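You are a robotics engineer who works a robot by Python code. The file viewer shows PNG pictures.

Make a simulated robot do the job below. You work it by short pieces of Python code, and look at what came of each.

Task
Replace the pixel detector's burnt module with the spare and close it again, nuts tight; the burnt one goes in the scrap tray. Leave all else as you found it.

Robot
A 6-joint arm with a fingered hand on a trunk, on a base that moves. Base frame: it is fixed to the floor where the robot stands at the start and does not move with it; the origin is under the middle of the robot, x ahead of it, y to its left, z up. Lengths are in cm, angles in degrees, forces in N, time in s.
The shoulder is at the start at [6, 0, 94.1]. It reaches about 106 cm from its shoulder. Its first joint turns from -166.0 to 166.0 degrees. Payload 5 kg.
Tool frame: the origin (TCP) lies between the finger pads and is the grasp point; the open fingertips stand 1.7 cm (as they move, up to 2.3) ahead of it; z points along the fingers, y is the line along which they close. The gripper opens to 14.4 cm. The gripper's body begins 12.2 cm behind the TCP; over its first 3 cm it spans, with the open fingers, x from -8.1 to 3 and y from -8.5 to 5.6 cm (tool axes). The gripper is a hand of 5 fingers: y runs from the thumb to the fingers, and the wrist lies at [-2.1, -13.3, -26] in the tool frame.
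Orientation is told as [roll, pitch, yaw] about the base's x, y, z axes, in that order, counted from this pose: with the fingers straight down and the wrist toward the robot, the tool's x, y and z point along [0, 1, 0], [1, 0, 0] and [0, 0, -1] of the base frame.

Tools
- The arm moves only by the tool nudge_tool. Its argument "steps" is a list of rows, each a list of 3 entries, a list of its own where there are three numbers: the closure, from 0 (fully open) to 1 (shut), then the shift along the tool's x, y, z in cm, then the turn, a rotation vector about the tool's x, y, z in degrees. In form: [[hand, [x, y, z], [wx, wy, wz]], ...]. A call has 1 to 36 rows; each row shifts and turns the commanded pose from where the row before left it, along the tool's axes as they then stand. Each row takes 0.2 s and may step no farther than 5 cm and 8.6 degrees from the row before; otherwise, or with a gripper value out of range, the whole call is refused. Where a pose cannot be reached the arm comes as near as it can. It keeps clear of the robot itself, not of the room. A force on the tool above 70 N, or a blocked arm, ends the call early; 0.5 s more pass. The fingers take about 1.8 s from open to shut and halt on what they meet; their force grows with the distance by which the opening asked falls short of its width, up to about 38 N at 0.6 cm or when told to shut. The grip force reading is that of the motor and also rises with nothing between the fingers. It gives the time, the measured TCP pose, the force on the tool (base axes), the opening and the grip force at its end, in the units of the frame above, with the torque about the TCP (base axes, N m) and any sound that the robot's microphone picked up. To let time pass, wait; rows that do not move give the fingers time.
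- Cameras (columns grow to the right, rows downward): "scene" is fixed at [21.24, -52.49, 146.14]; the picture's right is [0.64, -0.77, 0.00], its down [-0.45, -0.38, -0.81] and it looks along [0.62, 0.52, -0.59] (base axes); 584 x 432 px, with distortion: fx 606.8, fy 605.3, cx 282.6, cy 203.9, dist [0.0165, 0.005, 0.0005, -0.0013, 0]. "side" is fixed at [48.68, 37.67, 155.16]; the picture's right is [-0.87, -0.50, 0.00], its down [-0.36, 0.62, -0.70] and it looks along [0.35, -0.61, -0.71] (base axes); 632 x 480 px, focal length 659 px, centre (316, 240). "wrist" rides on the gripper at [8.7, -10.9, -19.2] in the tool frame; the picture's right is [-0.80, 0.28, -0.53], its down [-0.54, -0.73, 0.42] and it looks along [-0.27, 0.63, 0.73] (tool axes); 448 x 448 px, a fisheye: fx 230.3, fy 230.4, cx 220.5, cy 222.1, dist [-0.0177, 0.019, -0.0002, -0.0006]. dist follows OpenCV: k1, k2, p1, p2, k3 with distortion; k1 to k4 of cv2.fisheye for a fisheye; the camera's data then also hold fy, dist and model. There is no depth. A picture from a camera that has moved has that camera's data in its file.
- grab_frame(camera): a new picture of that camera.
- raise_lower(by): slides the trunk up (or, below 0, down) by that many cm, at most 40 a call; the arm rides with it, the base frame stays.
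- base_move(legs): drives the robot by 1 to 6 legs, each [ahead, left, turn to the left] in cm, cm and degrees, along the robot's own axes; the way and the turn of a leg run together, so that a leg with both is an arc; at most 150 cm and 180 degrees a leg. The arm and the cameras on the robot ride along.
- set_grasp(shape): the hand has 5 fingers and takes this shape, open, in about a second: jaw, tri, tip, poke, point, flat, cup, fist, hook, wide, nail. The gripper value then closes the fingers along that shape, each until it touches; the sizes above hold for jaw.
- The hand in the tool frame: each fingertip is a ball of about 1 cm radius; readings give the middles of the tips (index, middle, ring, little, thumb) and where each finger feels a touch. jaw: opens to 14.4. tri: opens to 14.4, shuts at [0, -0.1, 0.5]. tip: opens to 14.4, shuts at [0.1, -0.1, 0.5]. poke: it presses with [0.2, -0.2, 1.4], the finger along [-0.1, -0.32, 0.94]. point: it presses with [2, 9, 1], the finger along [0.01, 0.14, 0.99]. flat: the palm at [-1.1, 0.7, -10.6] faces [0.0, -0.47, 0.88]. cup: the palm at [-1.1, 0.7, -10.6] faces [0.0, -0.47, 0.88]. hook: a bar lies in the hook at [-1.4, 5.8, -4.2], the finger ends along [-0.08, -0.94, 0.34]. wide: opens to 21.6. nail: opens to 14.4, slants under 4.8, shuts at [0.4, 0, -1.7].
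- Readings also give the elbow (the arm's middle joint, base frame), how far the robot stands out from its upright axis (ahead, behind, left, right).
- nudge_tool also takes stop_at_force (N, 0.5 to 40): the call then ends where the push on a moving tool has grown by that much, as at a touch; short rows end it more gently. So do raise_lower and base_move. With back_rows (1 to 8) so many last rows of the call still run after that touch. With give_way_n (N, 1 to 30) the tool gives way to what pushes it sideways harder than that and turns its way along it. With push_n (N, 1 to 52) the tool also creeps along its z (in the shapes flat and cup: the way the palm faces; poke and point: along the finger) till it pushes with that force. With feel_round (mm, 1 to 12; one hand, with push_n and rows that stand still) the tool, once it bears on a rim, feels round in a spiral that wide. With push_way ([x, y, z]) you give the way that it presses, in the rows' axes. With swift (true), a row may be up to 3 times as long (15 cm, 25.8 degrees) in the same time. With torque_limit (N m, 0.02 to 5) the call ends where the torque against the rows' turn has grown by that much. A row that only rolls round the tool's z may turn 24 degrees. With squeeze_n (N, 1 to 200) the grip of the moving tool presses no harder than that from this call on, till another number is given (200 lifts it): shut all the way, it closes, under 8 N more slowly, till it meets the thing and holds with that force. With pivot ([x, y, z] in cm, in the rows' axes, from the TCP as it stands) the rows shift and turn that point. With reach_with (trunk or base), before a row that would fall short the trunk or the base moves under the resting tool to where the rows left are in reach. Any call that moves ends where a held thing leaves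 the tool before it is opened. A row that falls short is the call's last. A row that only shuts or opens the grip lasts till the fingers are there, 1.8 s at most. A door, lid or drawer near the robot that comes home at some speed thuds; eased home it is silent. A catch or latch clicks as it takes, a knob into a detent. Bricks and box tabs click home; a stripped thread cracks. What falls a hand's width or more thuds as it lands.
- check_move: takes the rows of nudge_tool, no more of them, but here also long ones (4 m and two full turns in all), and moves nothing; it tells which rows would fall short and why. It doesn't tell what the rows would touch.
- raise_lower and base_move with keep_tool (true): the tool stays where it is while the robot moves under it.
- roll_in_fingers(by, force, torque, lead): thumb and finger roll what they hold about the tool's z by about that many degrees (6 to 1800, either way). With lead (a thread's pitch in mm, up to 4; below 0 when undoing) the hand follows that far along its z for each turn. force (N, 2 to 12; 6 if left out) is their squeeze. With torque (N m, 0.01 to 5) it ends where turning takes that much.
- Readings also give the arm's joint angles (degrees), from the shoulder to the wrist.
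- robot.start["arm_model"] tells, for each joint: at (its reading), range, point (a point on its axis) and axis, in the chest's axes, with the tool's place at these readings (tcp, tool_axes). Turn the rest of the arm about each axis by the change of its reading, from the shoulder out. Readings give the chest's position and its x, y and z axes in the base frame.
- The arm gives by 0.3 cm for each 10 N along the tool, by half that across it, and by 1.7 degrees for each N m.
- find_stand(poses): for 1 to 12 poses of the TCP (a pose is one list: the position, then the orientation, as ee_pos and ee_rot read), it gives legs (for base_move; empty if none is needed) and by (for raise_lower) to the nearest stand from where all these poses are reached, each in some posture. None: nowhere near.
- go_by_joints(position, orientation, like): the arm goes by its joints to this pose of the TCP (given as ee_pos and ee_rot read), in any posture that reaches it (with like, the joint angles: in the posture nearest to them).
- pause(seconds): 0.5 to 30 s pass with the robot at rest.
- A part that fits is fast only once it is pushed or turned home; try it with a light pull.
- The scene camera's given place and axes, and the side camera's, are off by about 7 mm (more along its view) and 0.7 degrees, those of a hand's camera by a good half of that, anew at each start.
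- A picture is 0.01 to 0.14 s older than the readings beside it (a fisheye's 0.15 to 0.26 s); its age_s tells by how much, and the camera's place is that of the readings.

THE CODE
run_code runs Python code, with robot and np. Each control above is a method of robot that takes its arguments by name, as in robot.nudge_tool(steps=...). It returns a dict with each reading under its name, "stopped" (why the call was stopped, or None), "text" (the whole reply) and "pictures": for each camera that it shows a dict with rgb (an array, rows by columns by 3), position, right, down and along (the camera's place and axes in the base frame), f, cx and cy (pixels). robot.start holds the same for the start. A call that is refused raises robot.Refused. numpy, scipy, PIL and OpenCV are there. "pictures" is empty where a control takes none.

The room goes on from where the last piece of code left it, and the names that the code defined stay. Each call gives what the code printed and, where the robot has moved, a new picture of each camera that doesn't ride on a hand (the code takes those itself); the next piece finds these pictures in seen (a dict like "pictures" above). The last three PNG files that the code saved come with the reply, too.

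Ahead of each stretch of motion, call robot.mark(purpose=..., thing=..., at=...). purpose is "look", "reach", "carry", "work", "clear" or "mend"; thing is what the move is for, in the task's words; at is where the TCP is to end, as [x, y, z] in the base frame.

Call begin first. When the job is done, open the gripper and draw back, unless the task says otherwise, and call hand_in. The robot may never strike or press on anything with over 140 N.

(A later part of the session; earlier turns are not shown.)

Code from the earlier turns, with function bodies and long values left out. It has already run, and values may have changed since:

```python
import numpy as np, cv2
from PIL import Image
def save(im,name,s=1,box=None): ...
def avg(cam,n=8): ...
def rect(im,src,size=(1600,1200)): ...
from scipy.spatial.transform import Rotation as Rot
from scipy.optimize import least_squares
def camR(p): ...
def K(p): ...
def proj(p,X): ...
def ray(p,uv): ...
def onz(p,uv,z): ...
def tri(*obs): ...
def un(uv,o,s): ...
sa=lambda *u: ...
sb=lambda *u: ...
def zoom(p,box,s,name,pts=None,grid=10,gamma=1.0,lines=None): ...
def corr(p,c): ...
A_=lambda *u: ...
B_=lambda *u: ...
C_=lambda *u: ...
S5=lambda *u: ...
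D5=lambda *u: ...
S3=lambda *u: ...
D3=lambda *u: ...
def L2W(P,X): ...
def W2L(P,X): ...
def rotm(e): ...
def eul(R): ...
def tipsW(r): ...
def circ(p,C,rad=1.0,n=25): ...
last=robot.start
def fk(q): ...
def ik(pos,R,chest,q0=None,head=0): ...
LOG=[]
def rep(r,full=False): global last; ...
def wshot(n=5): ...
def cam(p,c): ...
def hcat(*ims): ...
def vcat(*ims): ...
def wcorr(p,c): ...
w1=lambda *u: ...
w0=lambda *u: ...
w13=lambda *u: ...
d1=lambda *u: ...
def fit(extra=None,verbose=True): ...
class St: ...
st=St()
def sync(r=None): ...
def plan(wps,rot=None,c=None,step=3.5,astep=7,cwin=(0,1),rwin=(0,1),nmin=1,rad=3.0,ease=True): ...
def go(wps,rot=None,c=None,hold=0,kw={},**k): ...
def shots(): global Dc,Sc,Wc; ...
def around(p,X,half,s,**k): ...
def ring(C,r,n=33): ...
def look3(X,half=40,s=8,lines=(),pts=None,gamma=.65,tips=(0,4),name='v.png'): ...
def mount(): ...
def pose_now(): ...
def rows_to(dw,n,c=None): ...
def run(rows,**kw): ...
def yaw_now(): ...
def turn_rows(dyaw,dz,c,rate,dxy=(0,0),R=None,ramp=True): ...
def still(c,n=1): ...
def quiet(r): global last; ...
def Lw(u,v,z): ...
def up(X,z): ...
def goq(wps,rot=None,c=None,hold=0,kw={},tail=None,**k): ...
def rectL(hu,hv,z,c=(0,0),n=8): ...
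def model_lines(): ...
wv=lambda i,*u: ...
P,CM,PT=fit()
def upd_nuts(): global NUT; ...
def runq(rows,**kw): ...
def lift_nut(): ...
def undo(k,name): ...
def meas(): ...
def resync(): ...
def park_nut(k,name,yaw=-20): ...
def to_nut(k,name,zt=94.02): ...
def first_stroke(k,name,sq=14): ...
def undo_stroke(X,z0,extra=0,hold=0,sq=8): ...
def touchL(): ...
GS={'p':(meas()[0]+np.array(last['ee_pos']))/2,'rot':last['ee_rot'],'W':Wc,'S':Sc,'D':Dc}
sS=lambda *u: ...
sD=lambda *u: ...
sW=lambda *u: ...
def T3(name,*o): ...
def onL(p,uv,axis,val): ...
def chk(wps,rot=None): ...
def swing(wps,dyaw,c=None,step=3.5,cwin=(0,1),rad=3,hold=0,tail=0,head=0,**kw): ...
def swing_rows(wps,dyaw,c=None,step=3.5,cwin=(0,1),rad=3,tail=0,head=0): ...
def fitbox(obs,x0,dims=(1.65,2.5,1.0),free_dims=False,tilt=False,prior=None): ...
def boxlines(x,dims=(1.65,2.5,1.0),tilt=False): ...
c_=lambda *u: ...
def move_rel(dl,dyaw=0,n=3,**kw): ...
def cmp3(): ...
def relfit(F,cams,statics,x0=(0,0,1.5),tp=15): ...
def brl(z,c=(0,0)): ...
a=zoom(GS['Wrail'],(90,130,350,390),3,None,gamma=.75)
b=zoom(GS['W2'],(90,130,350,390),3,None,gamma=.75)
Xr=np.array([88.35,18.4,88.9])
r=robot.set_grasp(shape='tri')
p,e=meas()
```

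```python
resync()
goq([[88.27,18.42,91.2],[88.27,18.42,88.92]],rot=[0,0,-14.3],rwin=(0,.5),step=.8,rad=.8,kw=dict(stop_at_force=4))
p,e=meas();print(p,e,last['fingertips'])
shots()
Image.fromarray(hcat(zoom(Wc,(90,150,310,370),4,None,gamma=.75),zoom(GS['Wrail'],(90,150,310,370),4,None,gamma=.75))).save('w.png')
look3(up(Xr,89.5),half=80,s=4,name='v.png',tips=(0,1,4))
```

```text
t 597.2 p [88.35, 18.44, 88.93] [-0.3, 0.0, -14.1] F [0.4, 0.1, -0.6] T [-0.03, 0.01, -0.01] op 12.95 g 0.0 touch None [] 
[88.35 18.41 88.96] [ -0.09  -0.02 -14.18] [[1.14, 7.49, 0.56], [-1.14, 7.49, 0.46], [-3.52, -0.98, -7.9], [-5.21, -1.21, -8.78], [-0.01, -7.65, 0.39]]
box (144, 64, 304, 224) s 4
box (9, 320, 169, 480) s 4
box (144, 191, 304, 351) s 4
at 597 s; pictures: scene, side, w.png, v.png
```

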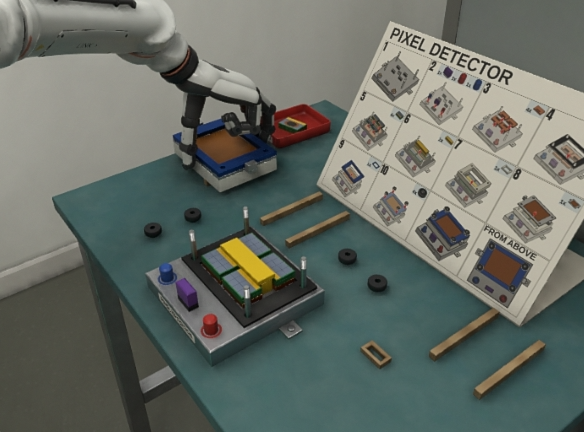

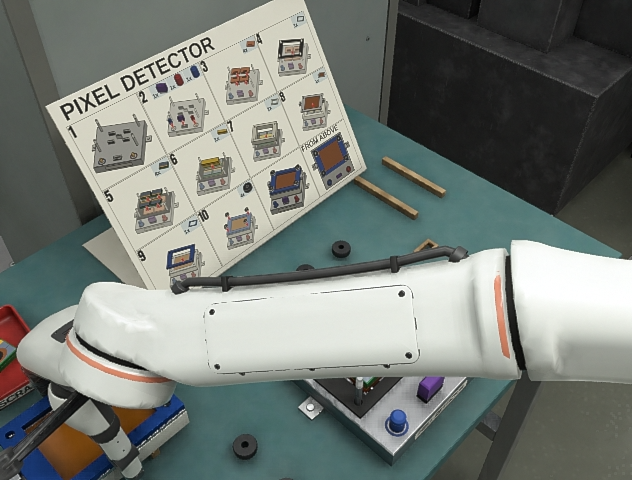

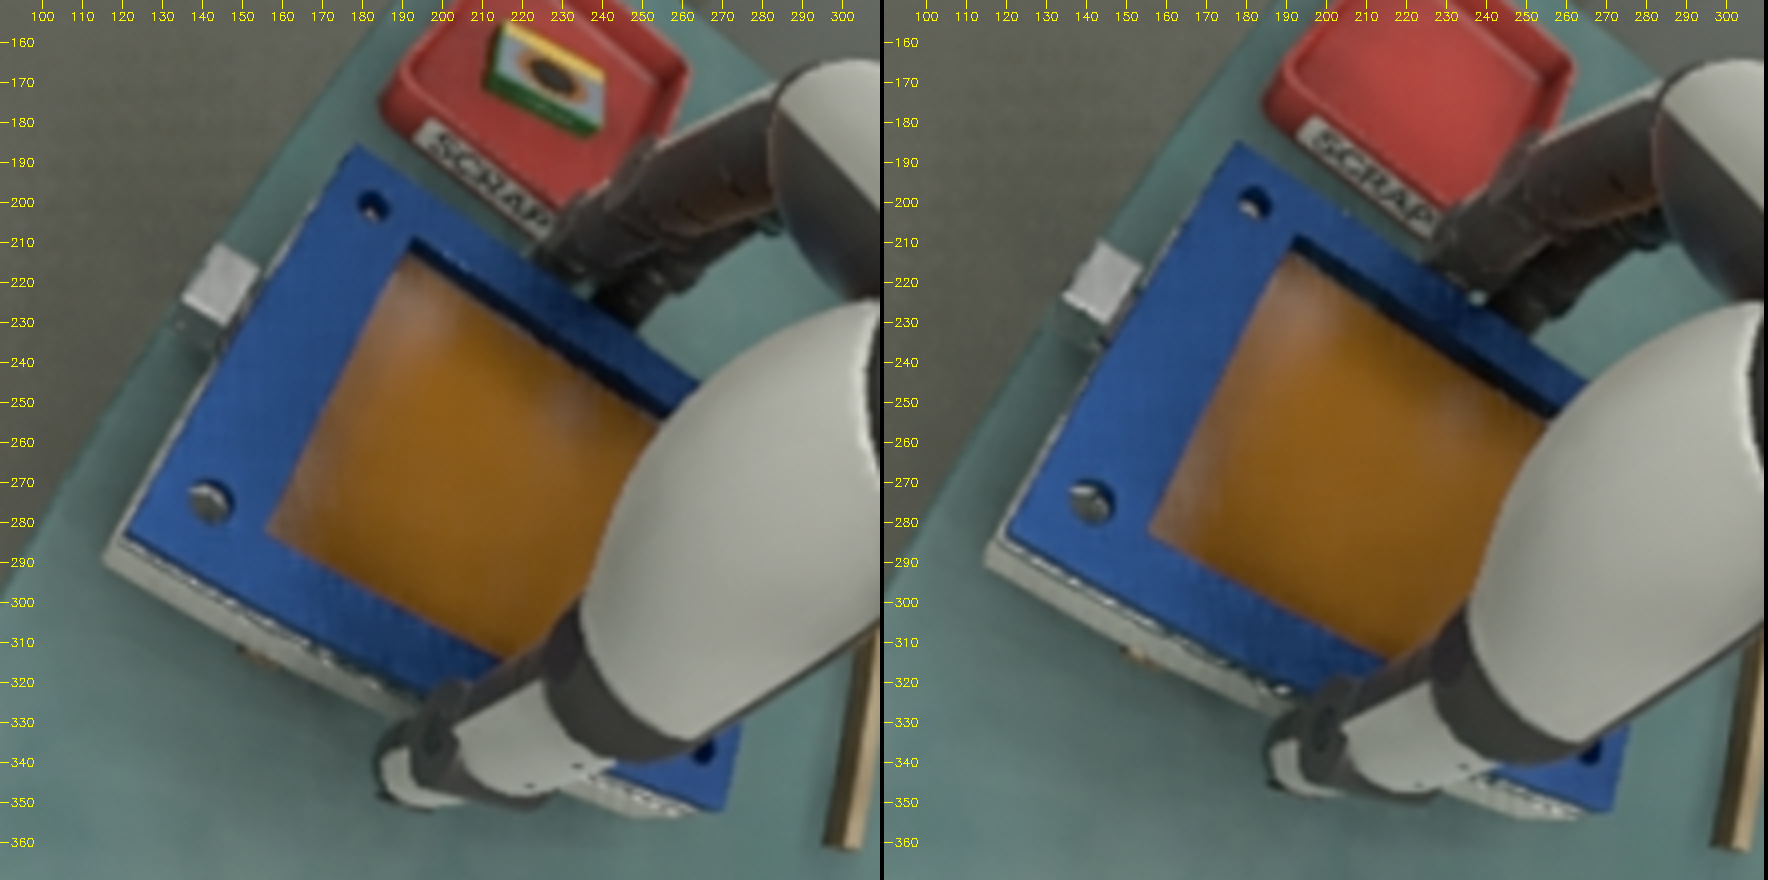

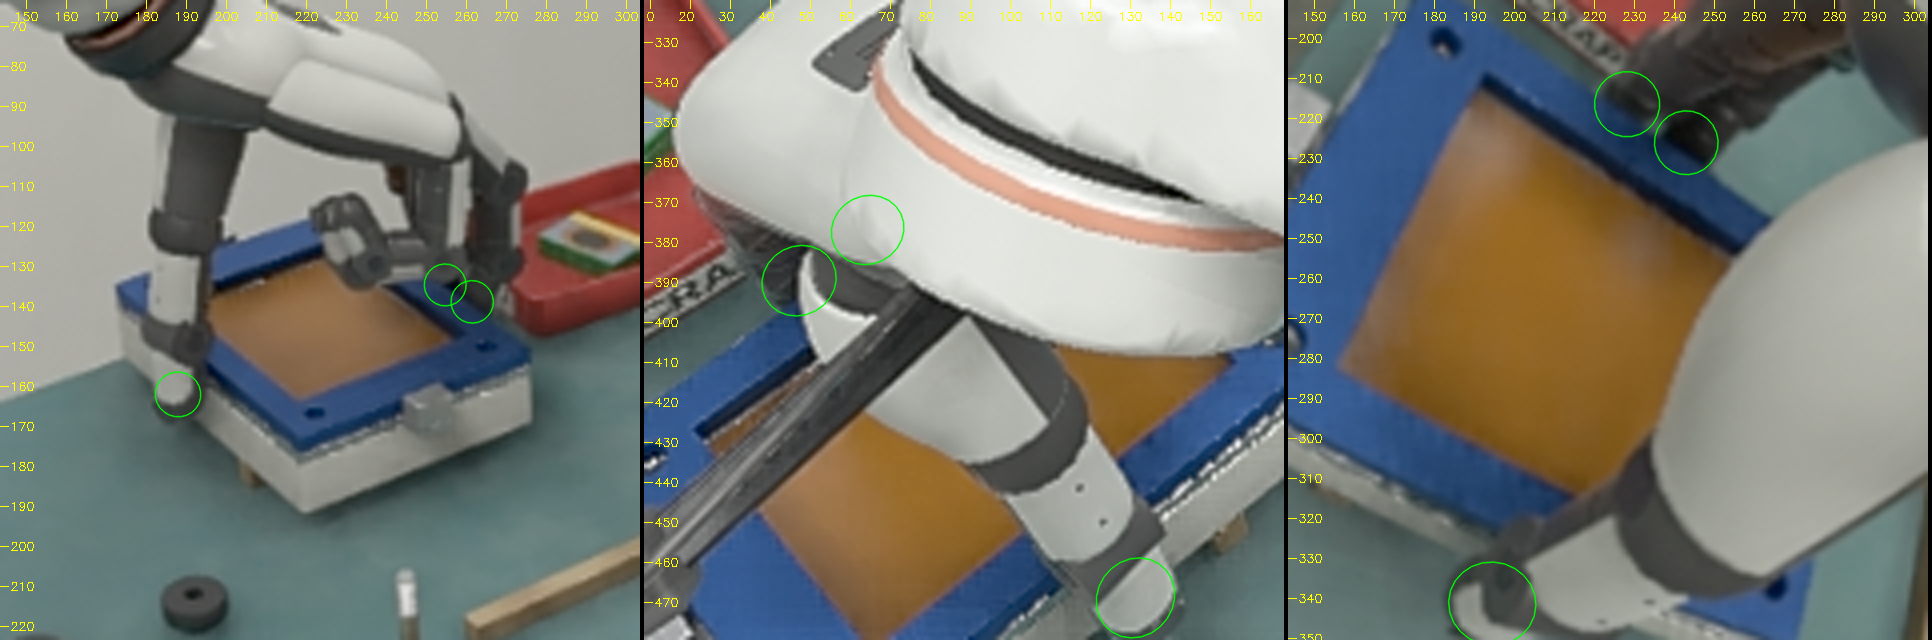

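```python
r=runq(still(1),squeeze_n=18);print(last['fingertips'])
robot.mark(purpose='carry',thing='the cover stack (spacer, window, frame)',at=[float(v) for v in Lw(.3,0,90.95)])
r=runq(rows_to([0,0,.4],2)+rows_to([0,0,1.0],2)+still(1,2))
p,e=meas();print(p,e,last['fingertips'])
shots()
Image.fromarray(hcat(zoom(Wc,(90,150,310,370),4,None,gamma=.75),zoom(GS['W2'],(90,150,310,370),4,None,gamma=.75))).save('w.png')
look3(up(Xr,89.5),half=80,s=4,name='v.png',tips=(0,1,4))
```

```text
t 598.5 p [88.32, 18.37, 89.09] [-0.3, 0.0, -14.1] F [0.17, 0.41, -0.16] T [0.03, 0.11, 0.0] op 11.69 g 17.7 touch [[1.27, 5.69, 0.36], [-1.18, 5.62, 0.45], None, None, [0.05, -6.31, 0.01]] [] 
[[1.22, 6.37, 0.6], [-1.16, 6.43, 0.62], [-3.59, -0.94, -8.22], [-5.1, -1.05, -9.11], [0.07, -7.18, 0.5]]
t 599.9 p [88.23, 18.54, 90.26] [-0.5, -0.2, -14.2] F [-0.11, 0.03, -6.38] T [-0.02, -0.01, -0.01] op 11.57 g 18.0 touch [[1.2, 5.74, 0.36], [-1.24, 5.53, 0.36], None, None, [0.03, -6.27, 0.21]] [] 
[88.26 18.47 90.24] [ -0.14  -0.15 -14.13] [[1.22, 6.37, 0.6], [-1.22, 6.45, 0.52], [-3.61, -0.73, -9.26], [-5.11, -0.78, -9.97], [0.07, -7.18, 0.5]]
box (144, 64, 304, 224) s 4
box (9, 320, 169, 480) s 4
box (138, 193, 298, 353) s 4
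at 600 s; pictures: scene, side, w.png, v.png
```

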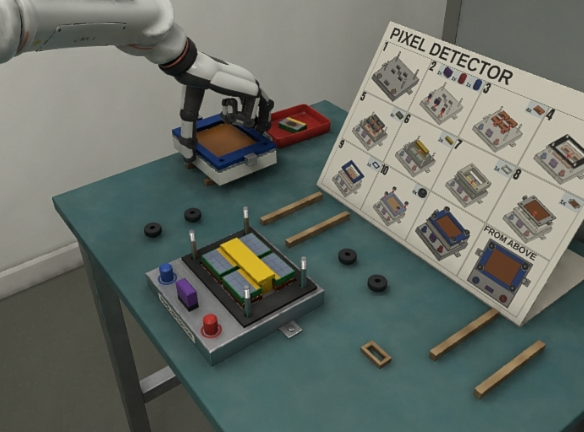

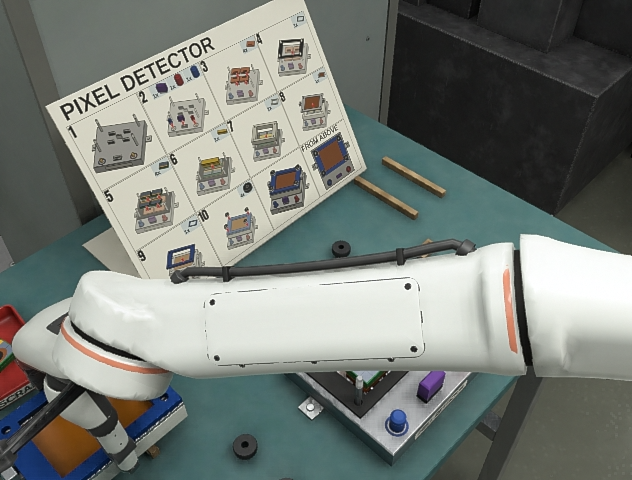

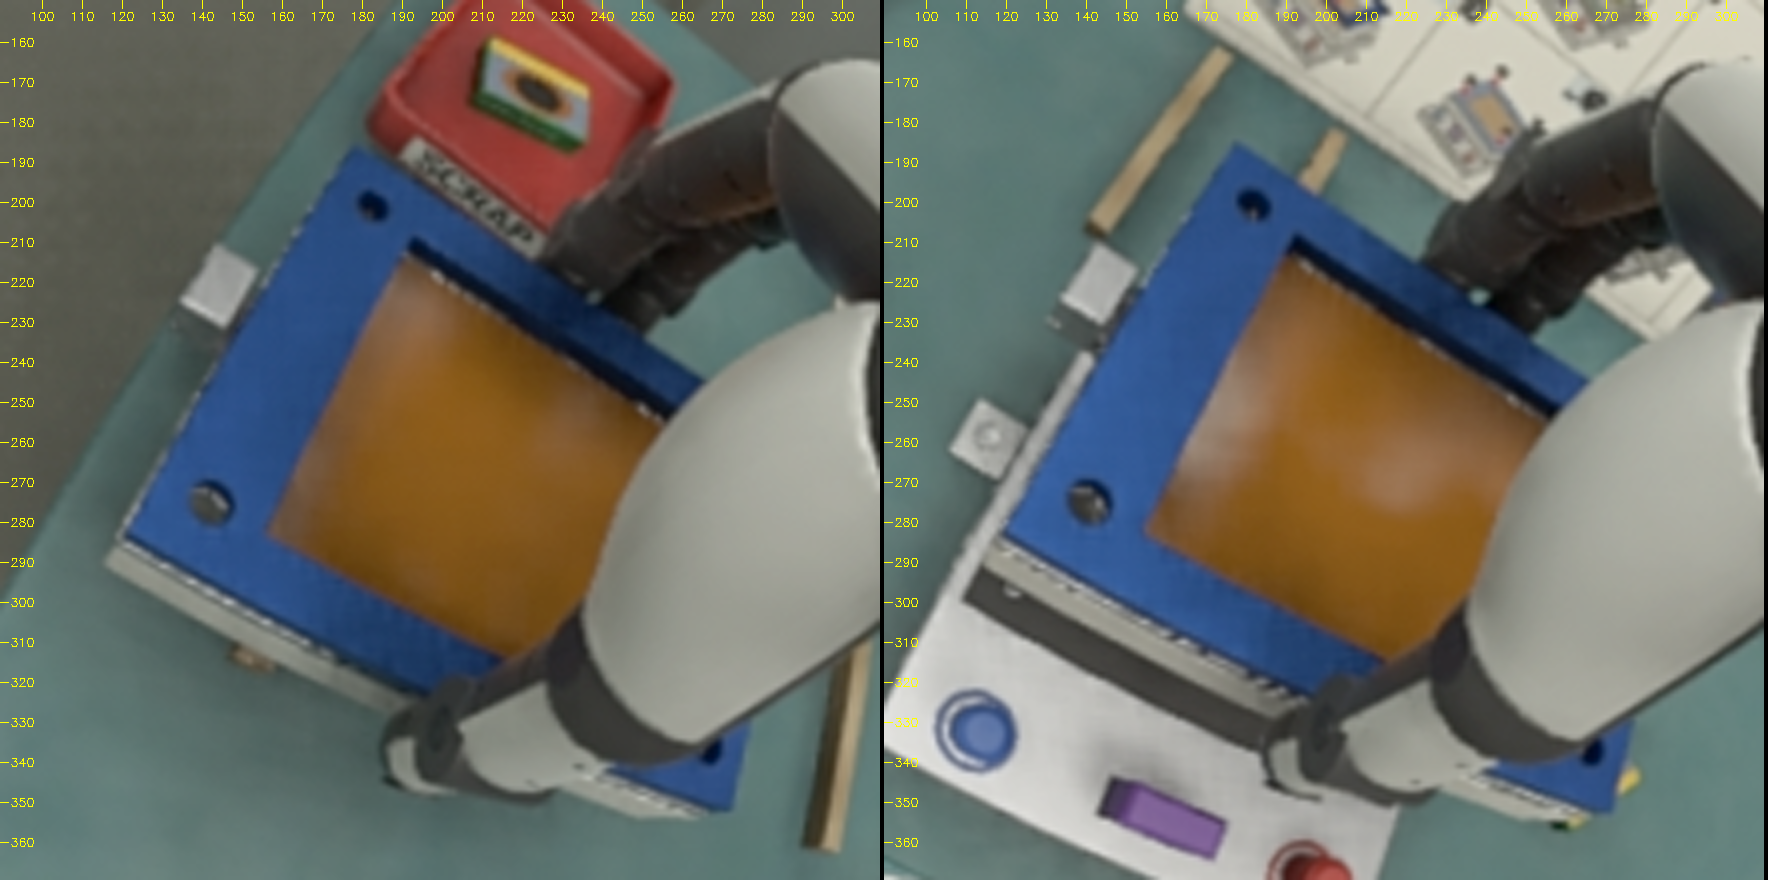

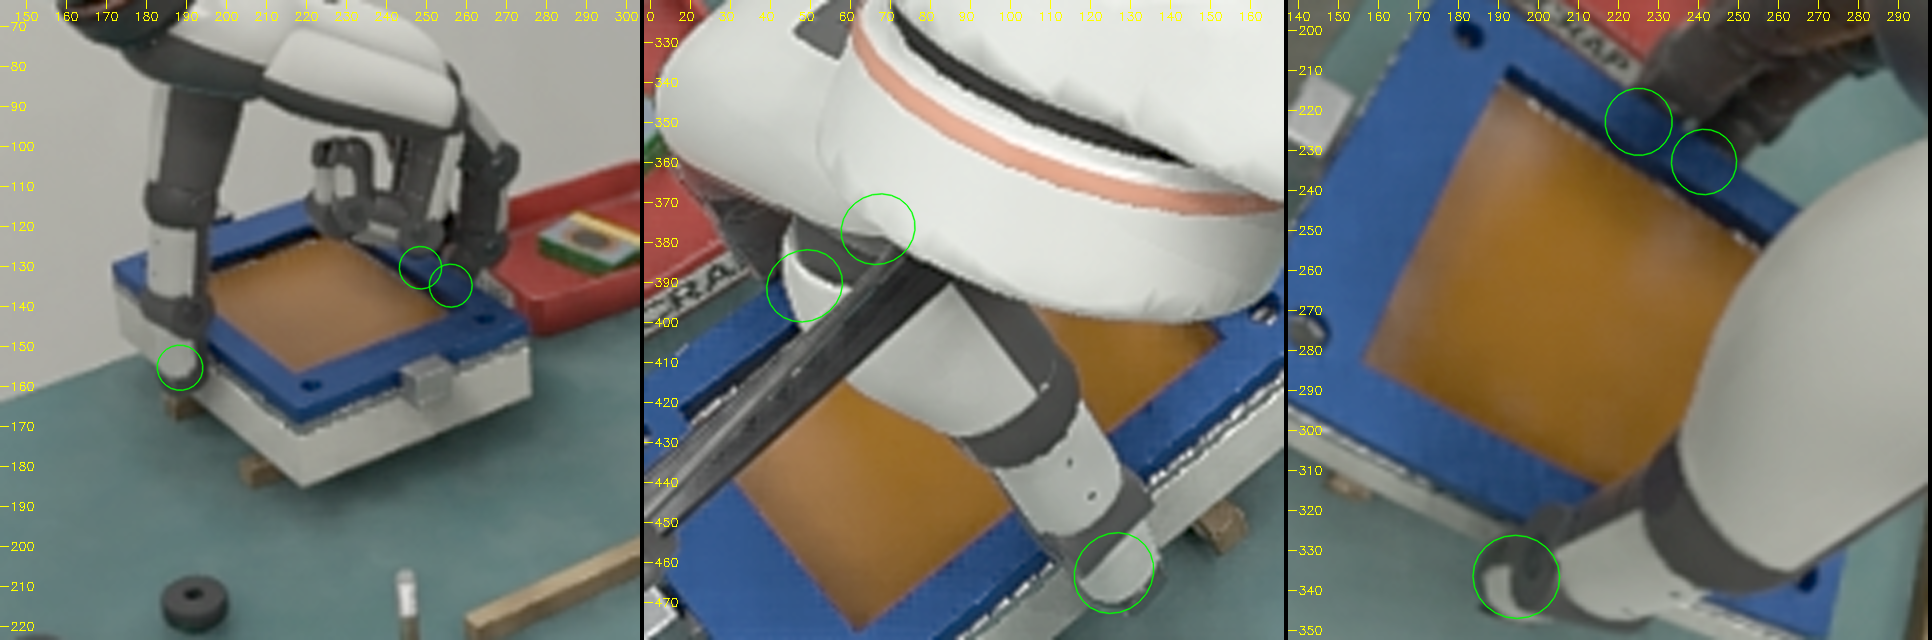

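```python
resync()
Xd=np.array([66.9,-7.05,0])
goq([up(st.p,98.5),up(Xd,98.5),up(Xd,96.6)],rot=[0,0,-14.3],step=2.2,rad=3,hold=2)
p,e=meas();print(p,e,W2L(P,p),last['fingertips'])
shots()
def stackL(zb,c=(0,0)): return [rectL(6,8.3,zb,c=c),rectL(6,8.3,zb+3.92,c=c)]
Image.fromarray(hcat(zoom(Wc,(90,150,310,390),4,None,gamma=.75),zoom(GS['W2'],(90,150,310,390),4,None,gamma=.75))).save('w.png')
a=zoom(Sc,(160,170,340,340),5,None,gamma=.75,lines=stackL(p[2]-2.95))
b=zoom(Dc,(265,230,465,420),5,None,gamma=.75,lines=stackL(p[2]-2.95))
Image.fromarray(hcat(a,b)).save('v.png')
```

```text
t 606.2 p [66.91, -6.98, 96.72] [-0.1, 0.1, -14.2] F [0.07, 0.02, -6.57] T [-0.02, 0.04, -0.04] op 11.56 g 18.2 touch [[1.22, 5.69, 0.48], [-1.2, 5.58, 0.48], None, None, [-0.03, -6.33, 0.21]] [] 
[66.88 -7.03 96.91] [  0.12   0.04 -14.16] [ 0.21 -0.04 96.91] [[1.22, 6.37, 0.6], [-1.22, 6.45, 0.52], [-3.51, -0.61, -9.3], [-5.11, -0.78, -9.97], [0.07, -7.18, 0.5]]
at 606 s; pictures: scene, side, w.png, v.png
```

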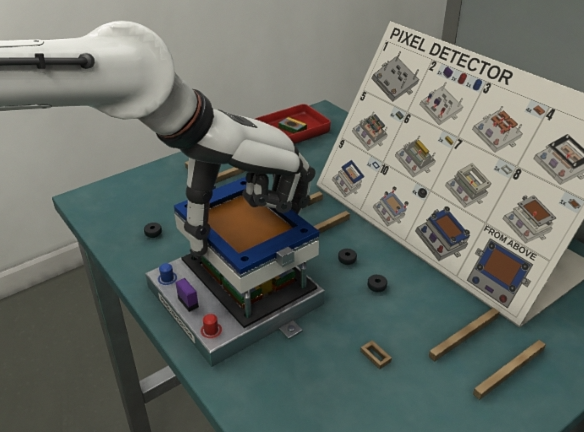

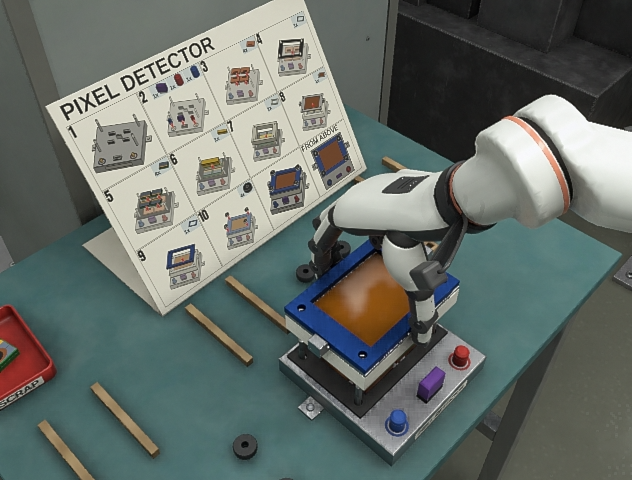

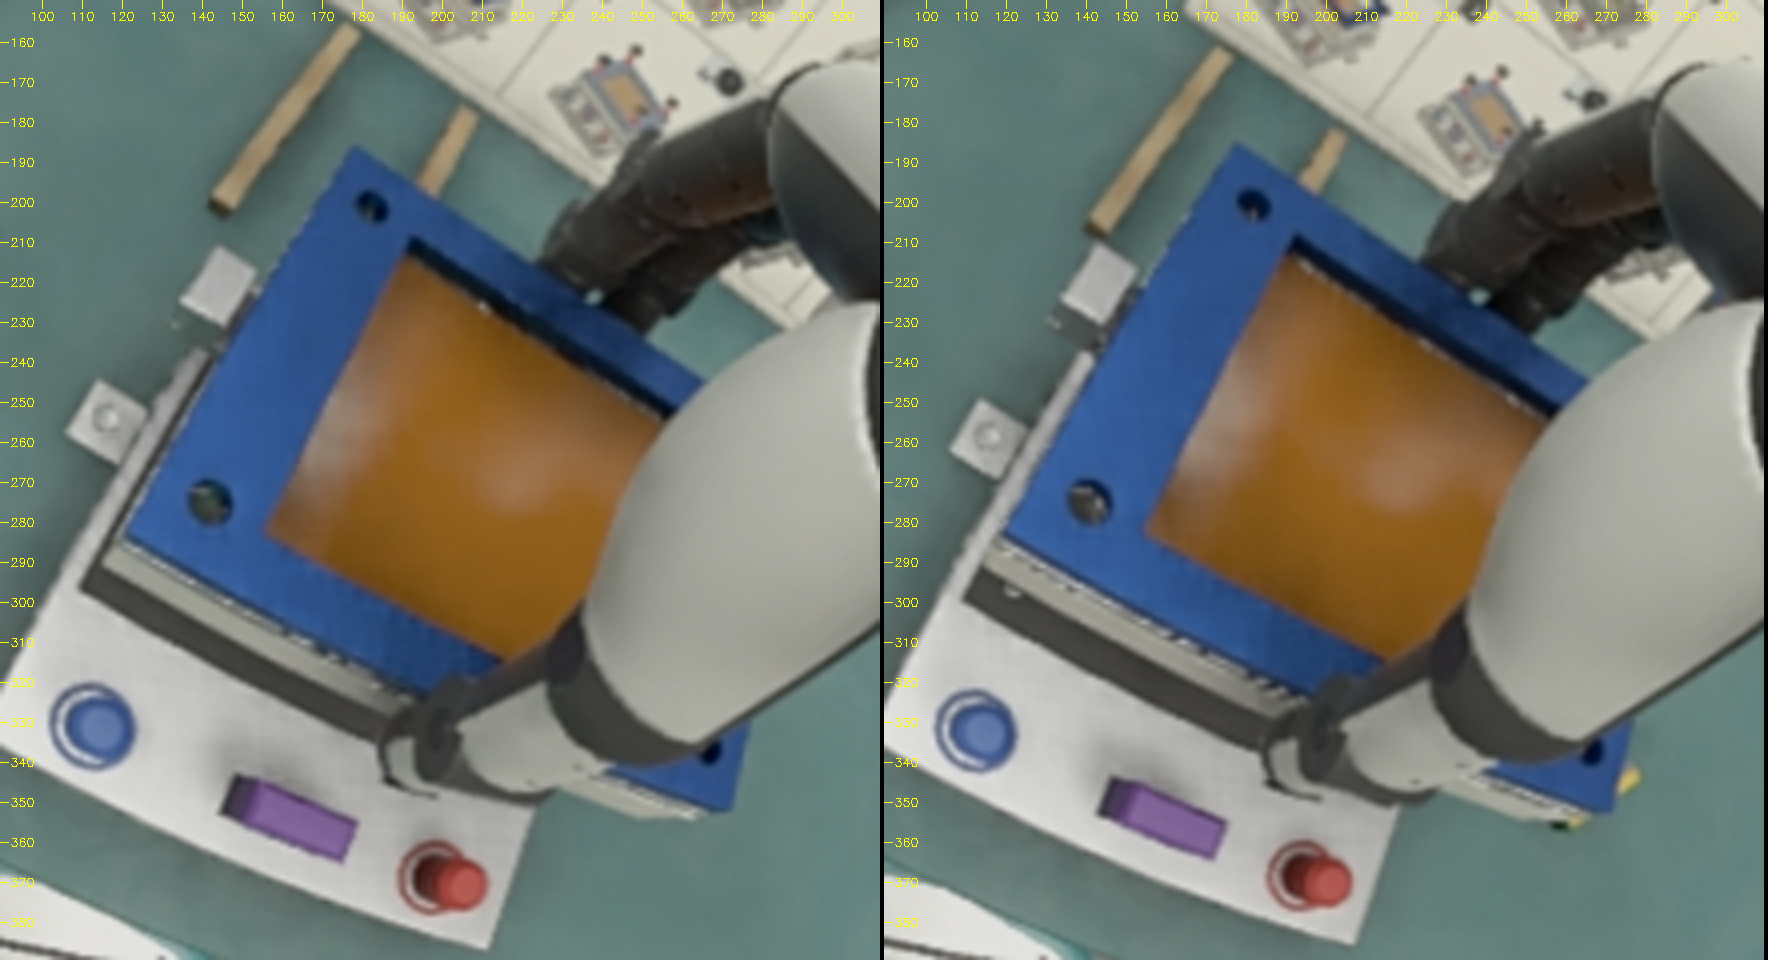

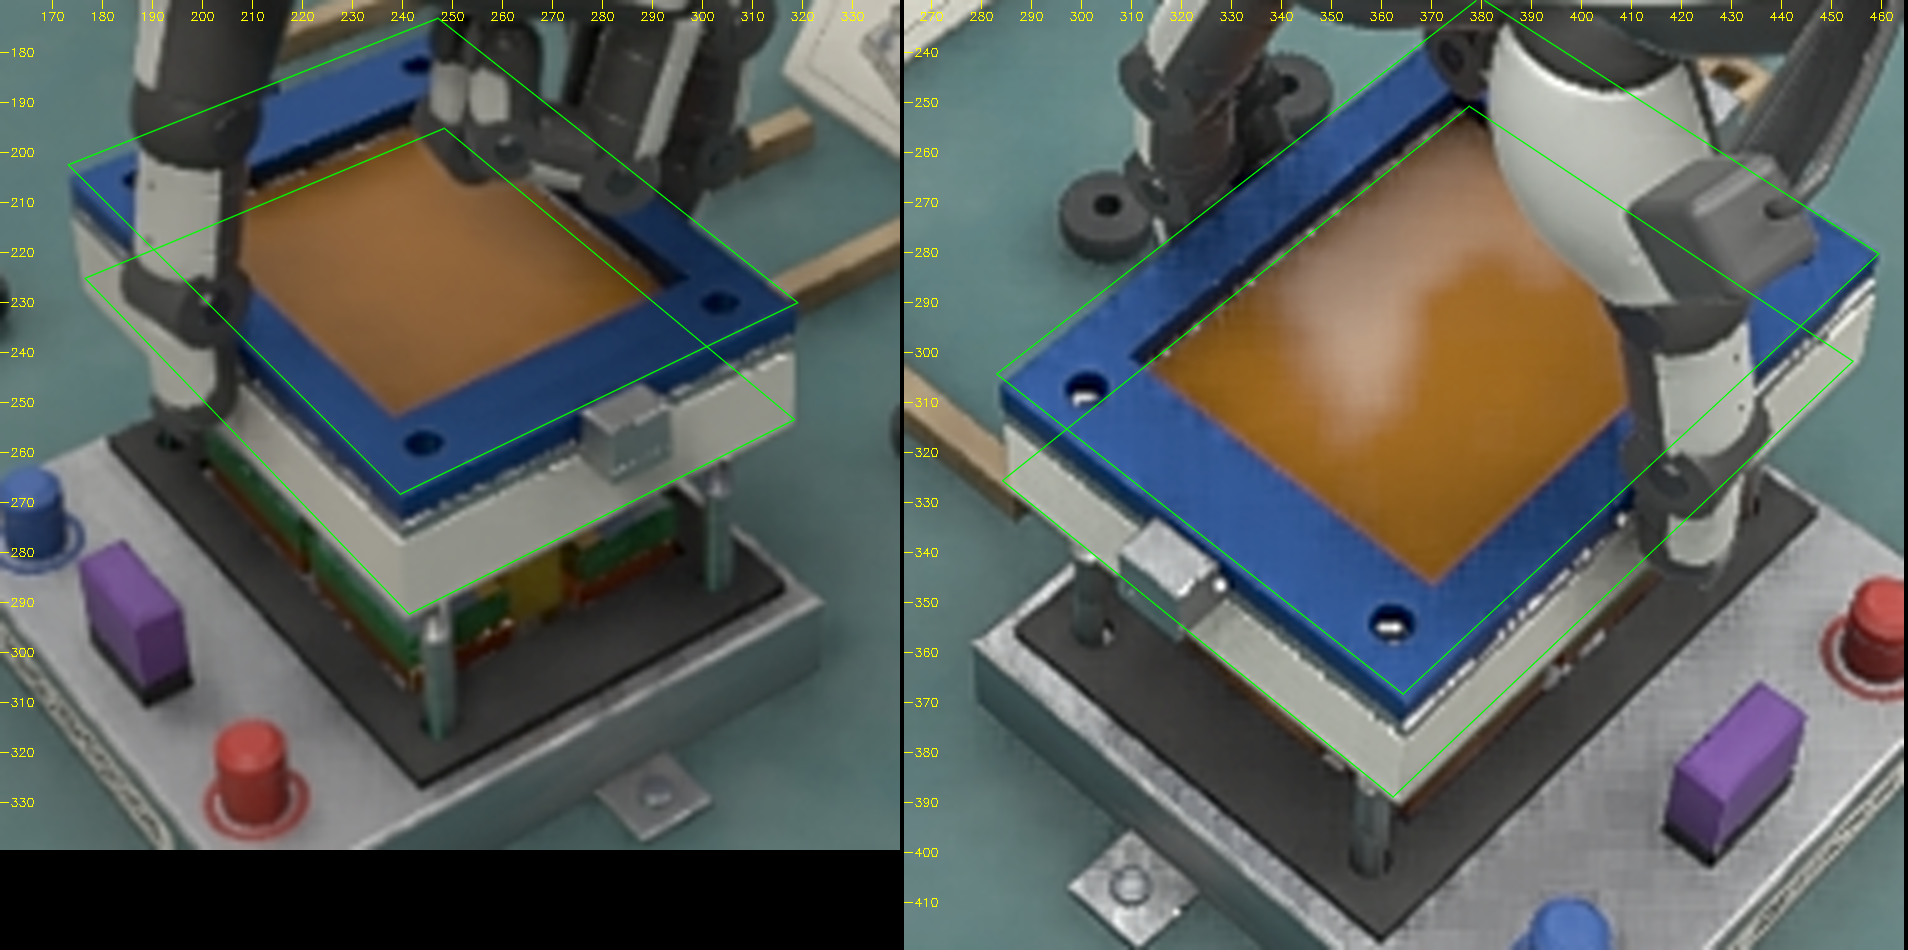

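```python
def vedges(z0,z1): return [L2W(P,np.array([[u,v,z0],[u,v,z1]])) for u in(-6,6) for v in(-8.3,8.3)]
def corners(S,D,zb,name):
    ims=[]
    for cam_,cs in ((S,[(-6,8.3),(-6,-8.3),(6,-8.3)]),(D,[(6,8.3),(-6,8.3),(-6,-8.3)])):
        for u,v in cs:
            X=Lw(u,v,zb+1.9);q=np.round(proj(cam_,X)[0]).astype(int)
            ims.append(zoom(cam_,(q[0]-12,q[1]-20,q[0]+12,q[1]+20),13,None,gamma=.75,grid=0,lines=stackL(zb)+vedges(zb,zb+3.92)))
    return hcat(*ims)
A_=corners(Sc,Dc,p[2]-2.95,None);B_=corners(GS['S'],GS['D'],88.05,None)
Image.fromarray(np.vstack([A_,B_])).save('v.png')
```

```text
at 606 s; pictures: v.png
```

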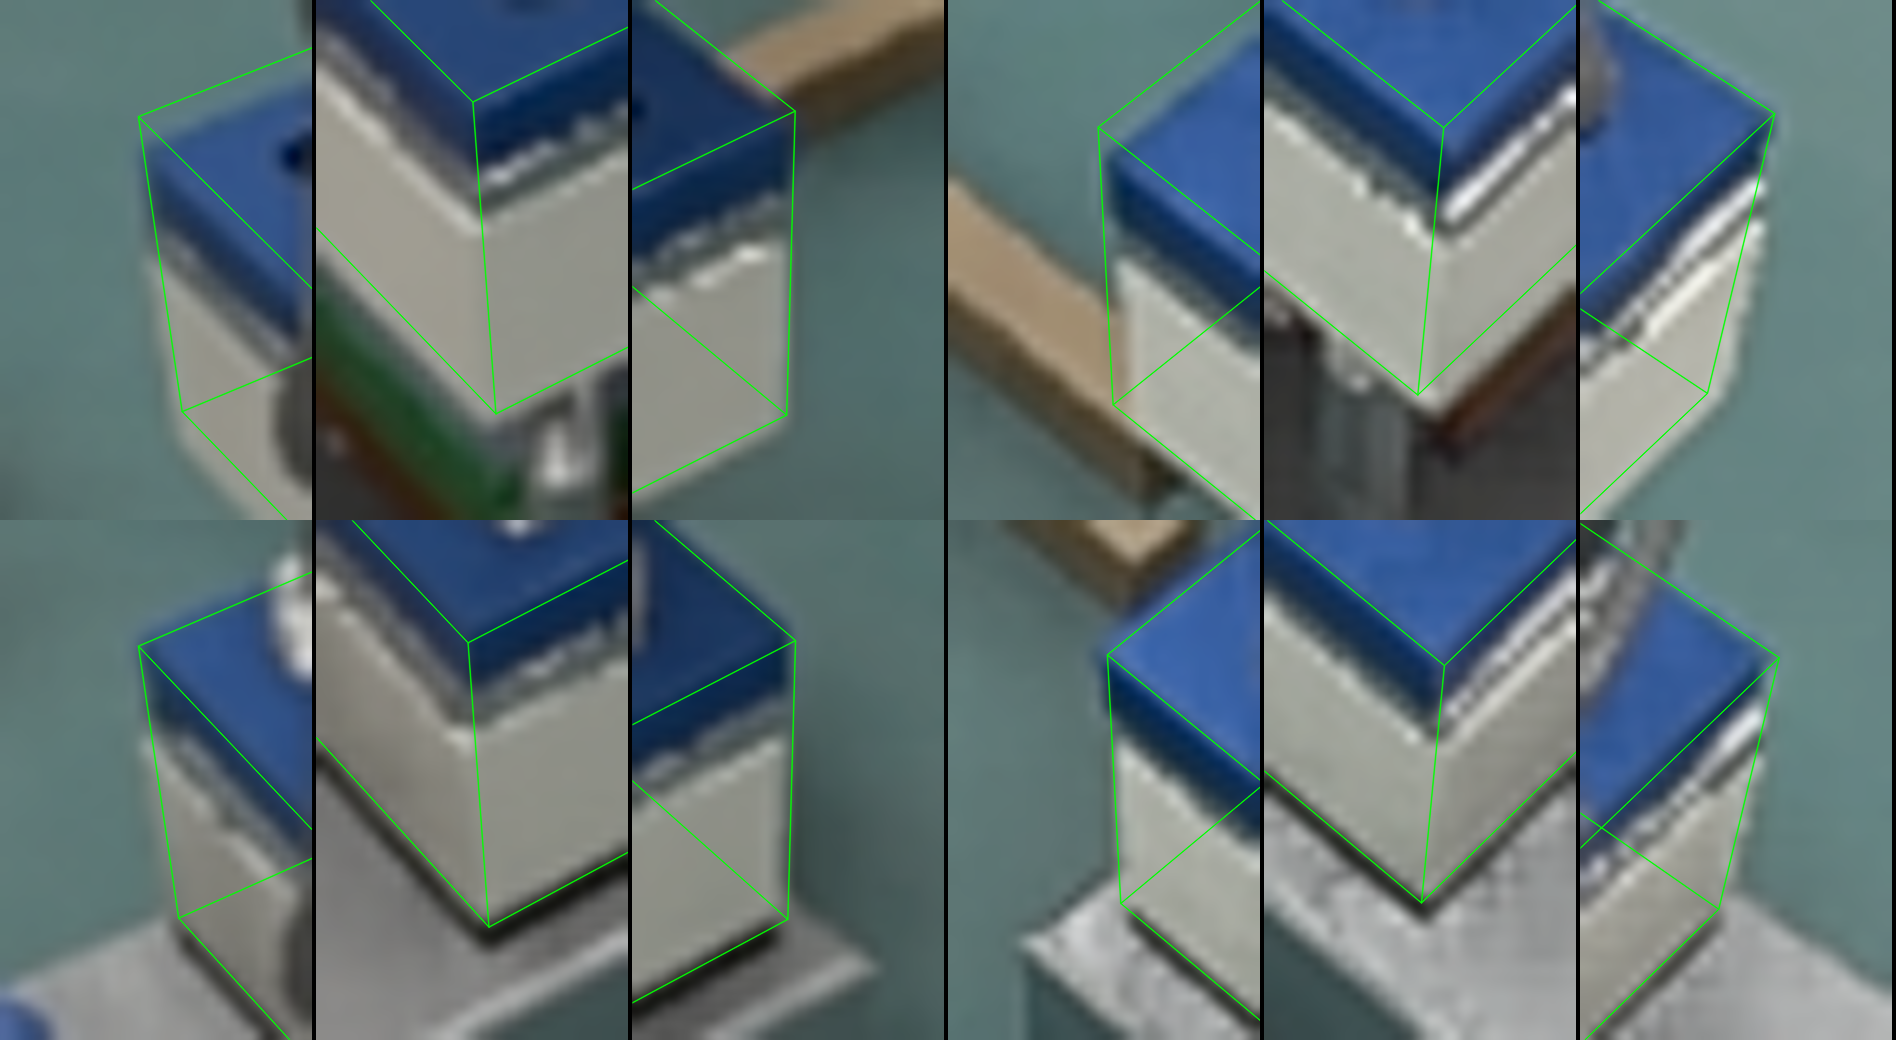

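```python
zb=p[2]-2.95
obs=[(Sc,(-6,8.3),(0,2.0)),(Sc,(-6,-8.3),(0,.4)),(Sc,(6,-8.3),(.3,.4)),(Dc,(6,8.3),(.8,1.1)),(Dc,(-6,8.3),(1.5,1.5)),(Dc,(-6,-8.3),(1.7,0))]
def res(x):
    Rr=Rot.from_rotvec(np.radians(x[3:])).as_matrix();o=[]
    for c_,(u,v),d in obs:
        X0=Lw(u,v,zb);q=Rr@np.array([u,v,0])+x[:3]+[0,0,zb]
        o+=list(proj(c_,Lw(*q))[0]-proj(c_,X0)[0]-d)
    return np.array(o)
s=least_squares(res,np.zeros(6));print(s.x.round(2),s.fun.round(1),zb)
```

```text
[-0.1  -0.11 -0.1  -1.02 -0.15  0.02] [-0.   0.1 -0.2  0.2 -0.4 -0.1  0.5  0.1 -0.3 -0.3 -0.5 -0.3] 93.95802749431039
at 606 s; pictures: none, as the robot has not moved
```

```python
d=Lw(.1,.11,0)-Lw(0,0,0)
r=runq(rows_to([d[0],d[1],-.3],2)+rows_to([0,0,-1.6],8)+still(1,2),stop_at_force=3.5)
p,e=meas();print(p,e,W2L(P,p))
shots()
Image.fromarray(np.vstack([corners(Sc,Dc,p[2]-3.05,None),B_])).save('v.png')
```

```text
t 608.8 p [66.95, -6.91, 94.62] [-0.1, 0.1, -14.2] F [0.39, -0.32, -6.27] T [-0.02, -0.04, 0.02] op 11.56 g 18.2 touch [[1.28, 5.75, 0.38], [-1.2, 5.62, 0.36], None, None, [-0.11, -6.37, 0.06]] [] 
[66.97 -7.09 94.63] [  0.1    0.16 -14.12] [ 0.31 -0.07 94.63]
at 609 s; pictures: scene, side, v.png
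```

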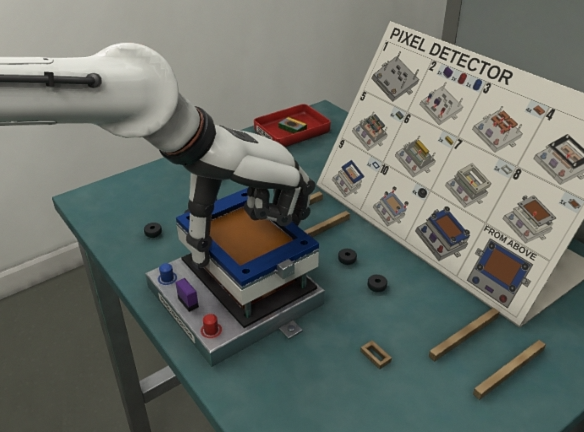

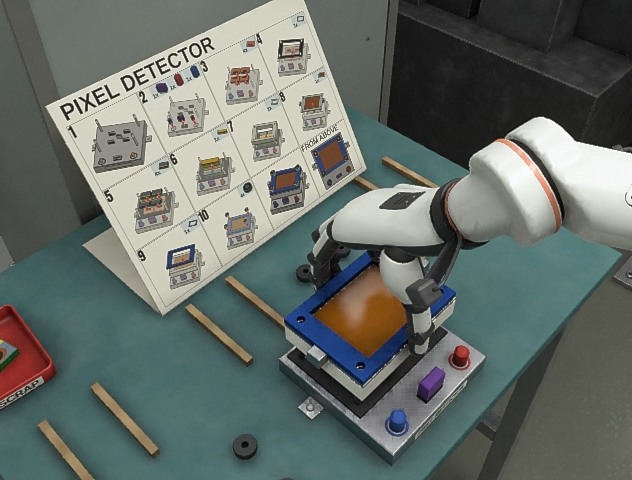

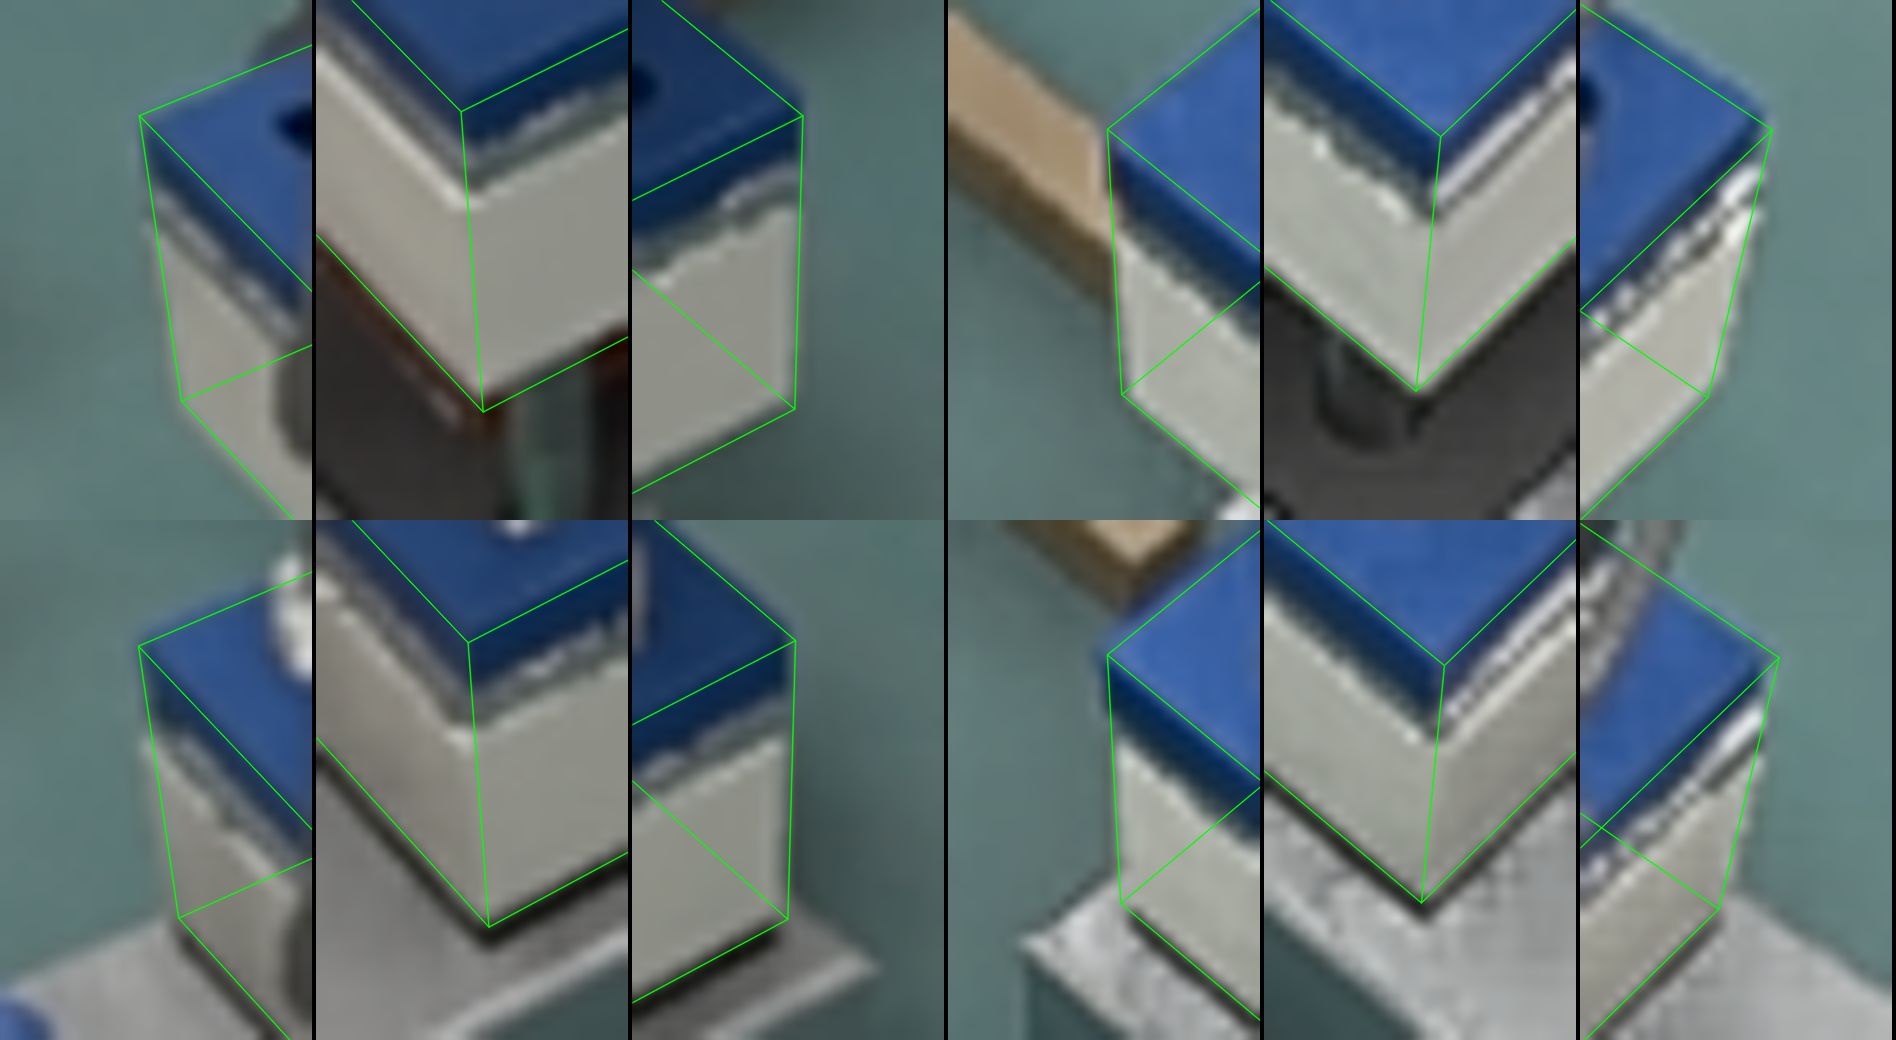

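```python
r=runq(rows_to([0,0,-.9],3)+rows_to([0,0,-1.8],9)+still(1,2),stop_at_force=5)
p,e=meas();print(p,e,W2L(P,p))
shots()
Image.fromarray(np.vstack([corners(Sc,Dc,p[2]-3.0,None),B_])).save('w.png')
a=zoom(Sc,(160,180,340,350),5,None,gamma=.75)
b=zoom(Dc,(265,240,465,430),5,None,gamma=.75)
Image.fromarray(hcat(a,b)).save('v.png')
```

```text
t 611.8 p [66.99, -6.94, 92.26] [-0.1, 0.1, -14.2] F [-1.32, 0.43, -6.48] T [-0.01, -0.05, -0.05] op 11.6 g 18.3 touch [[1.17, 5.67, 0.51], [-1.14, 5.63, 0.46], None, None, [-0.01, -6.37, 0.26]] [] 
[67.04 -7.06 92.16] [  0.12   0.12 -14.18] [ 0.38 -0.02 92.16]
at 612 s; pictures: scene, side, w.png, v.png
```

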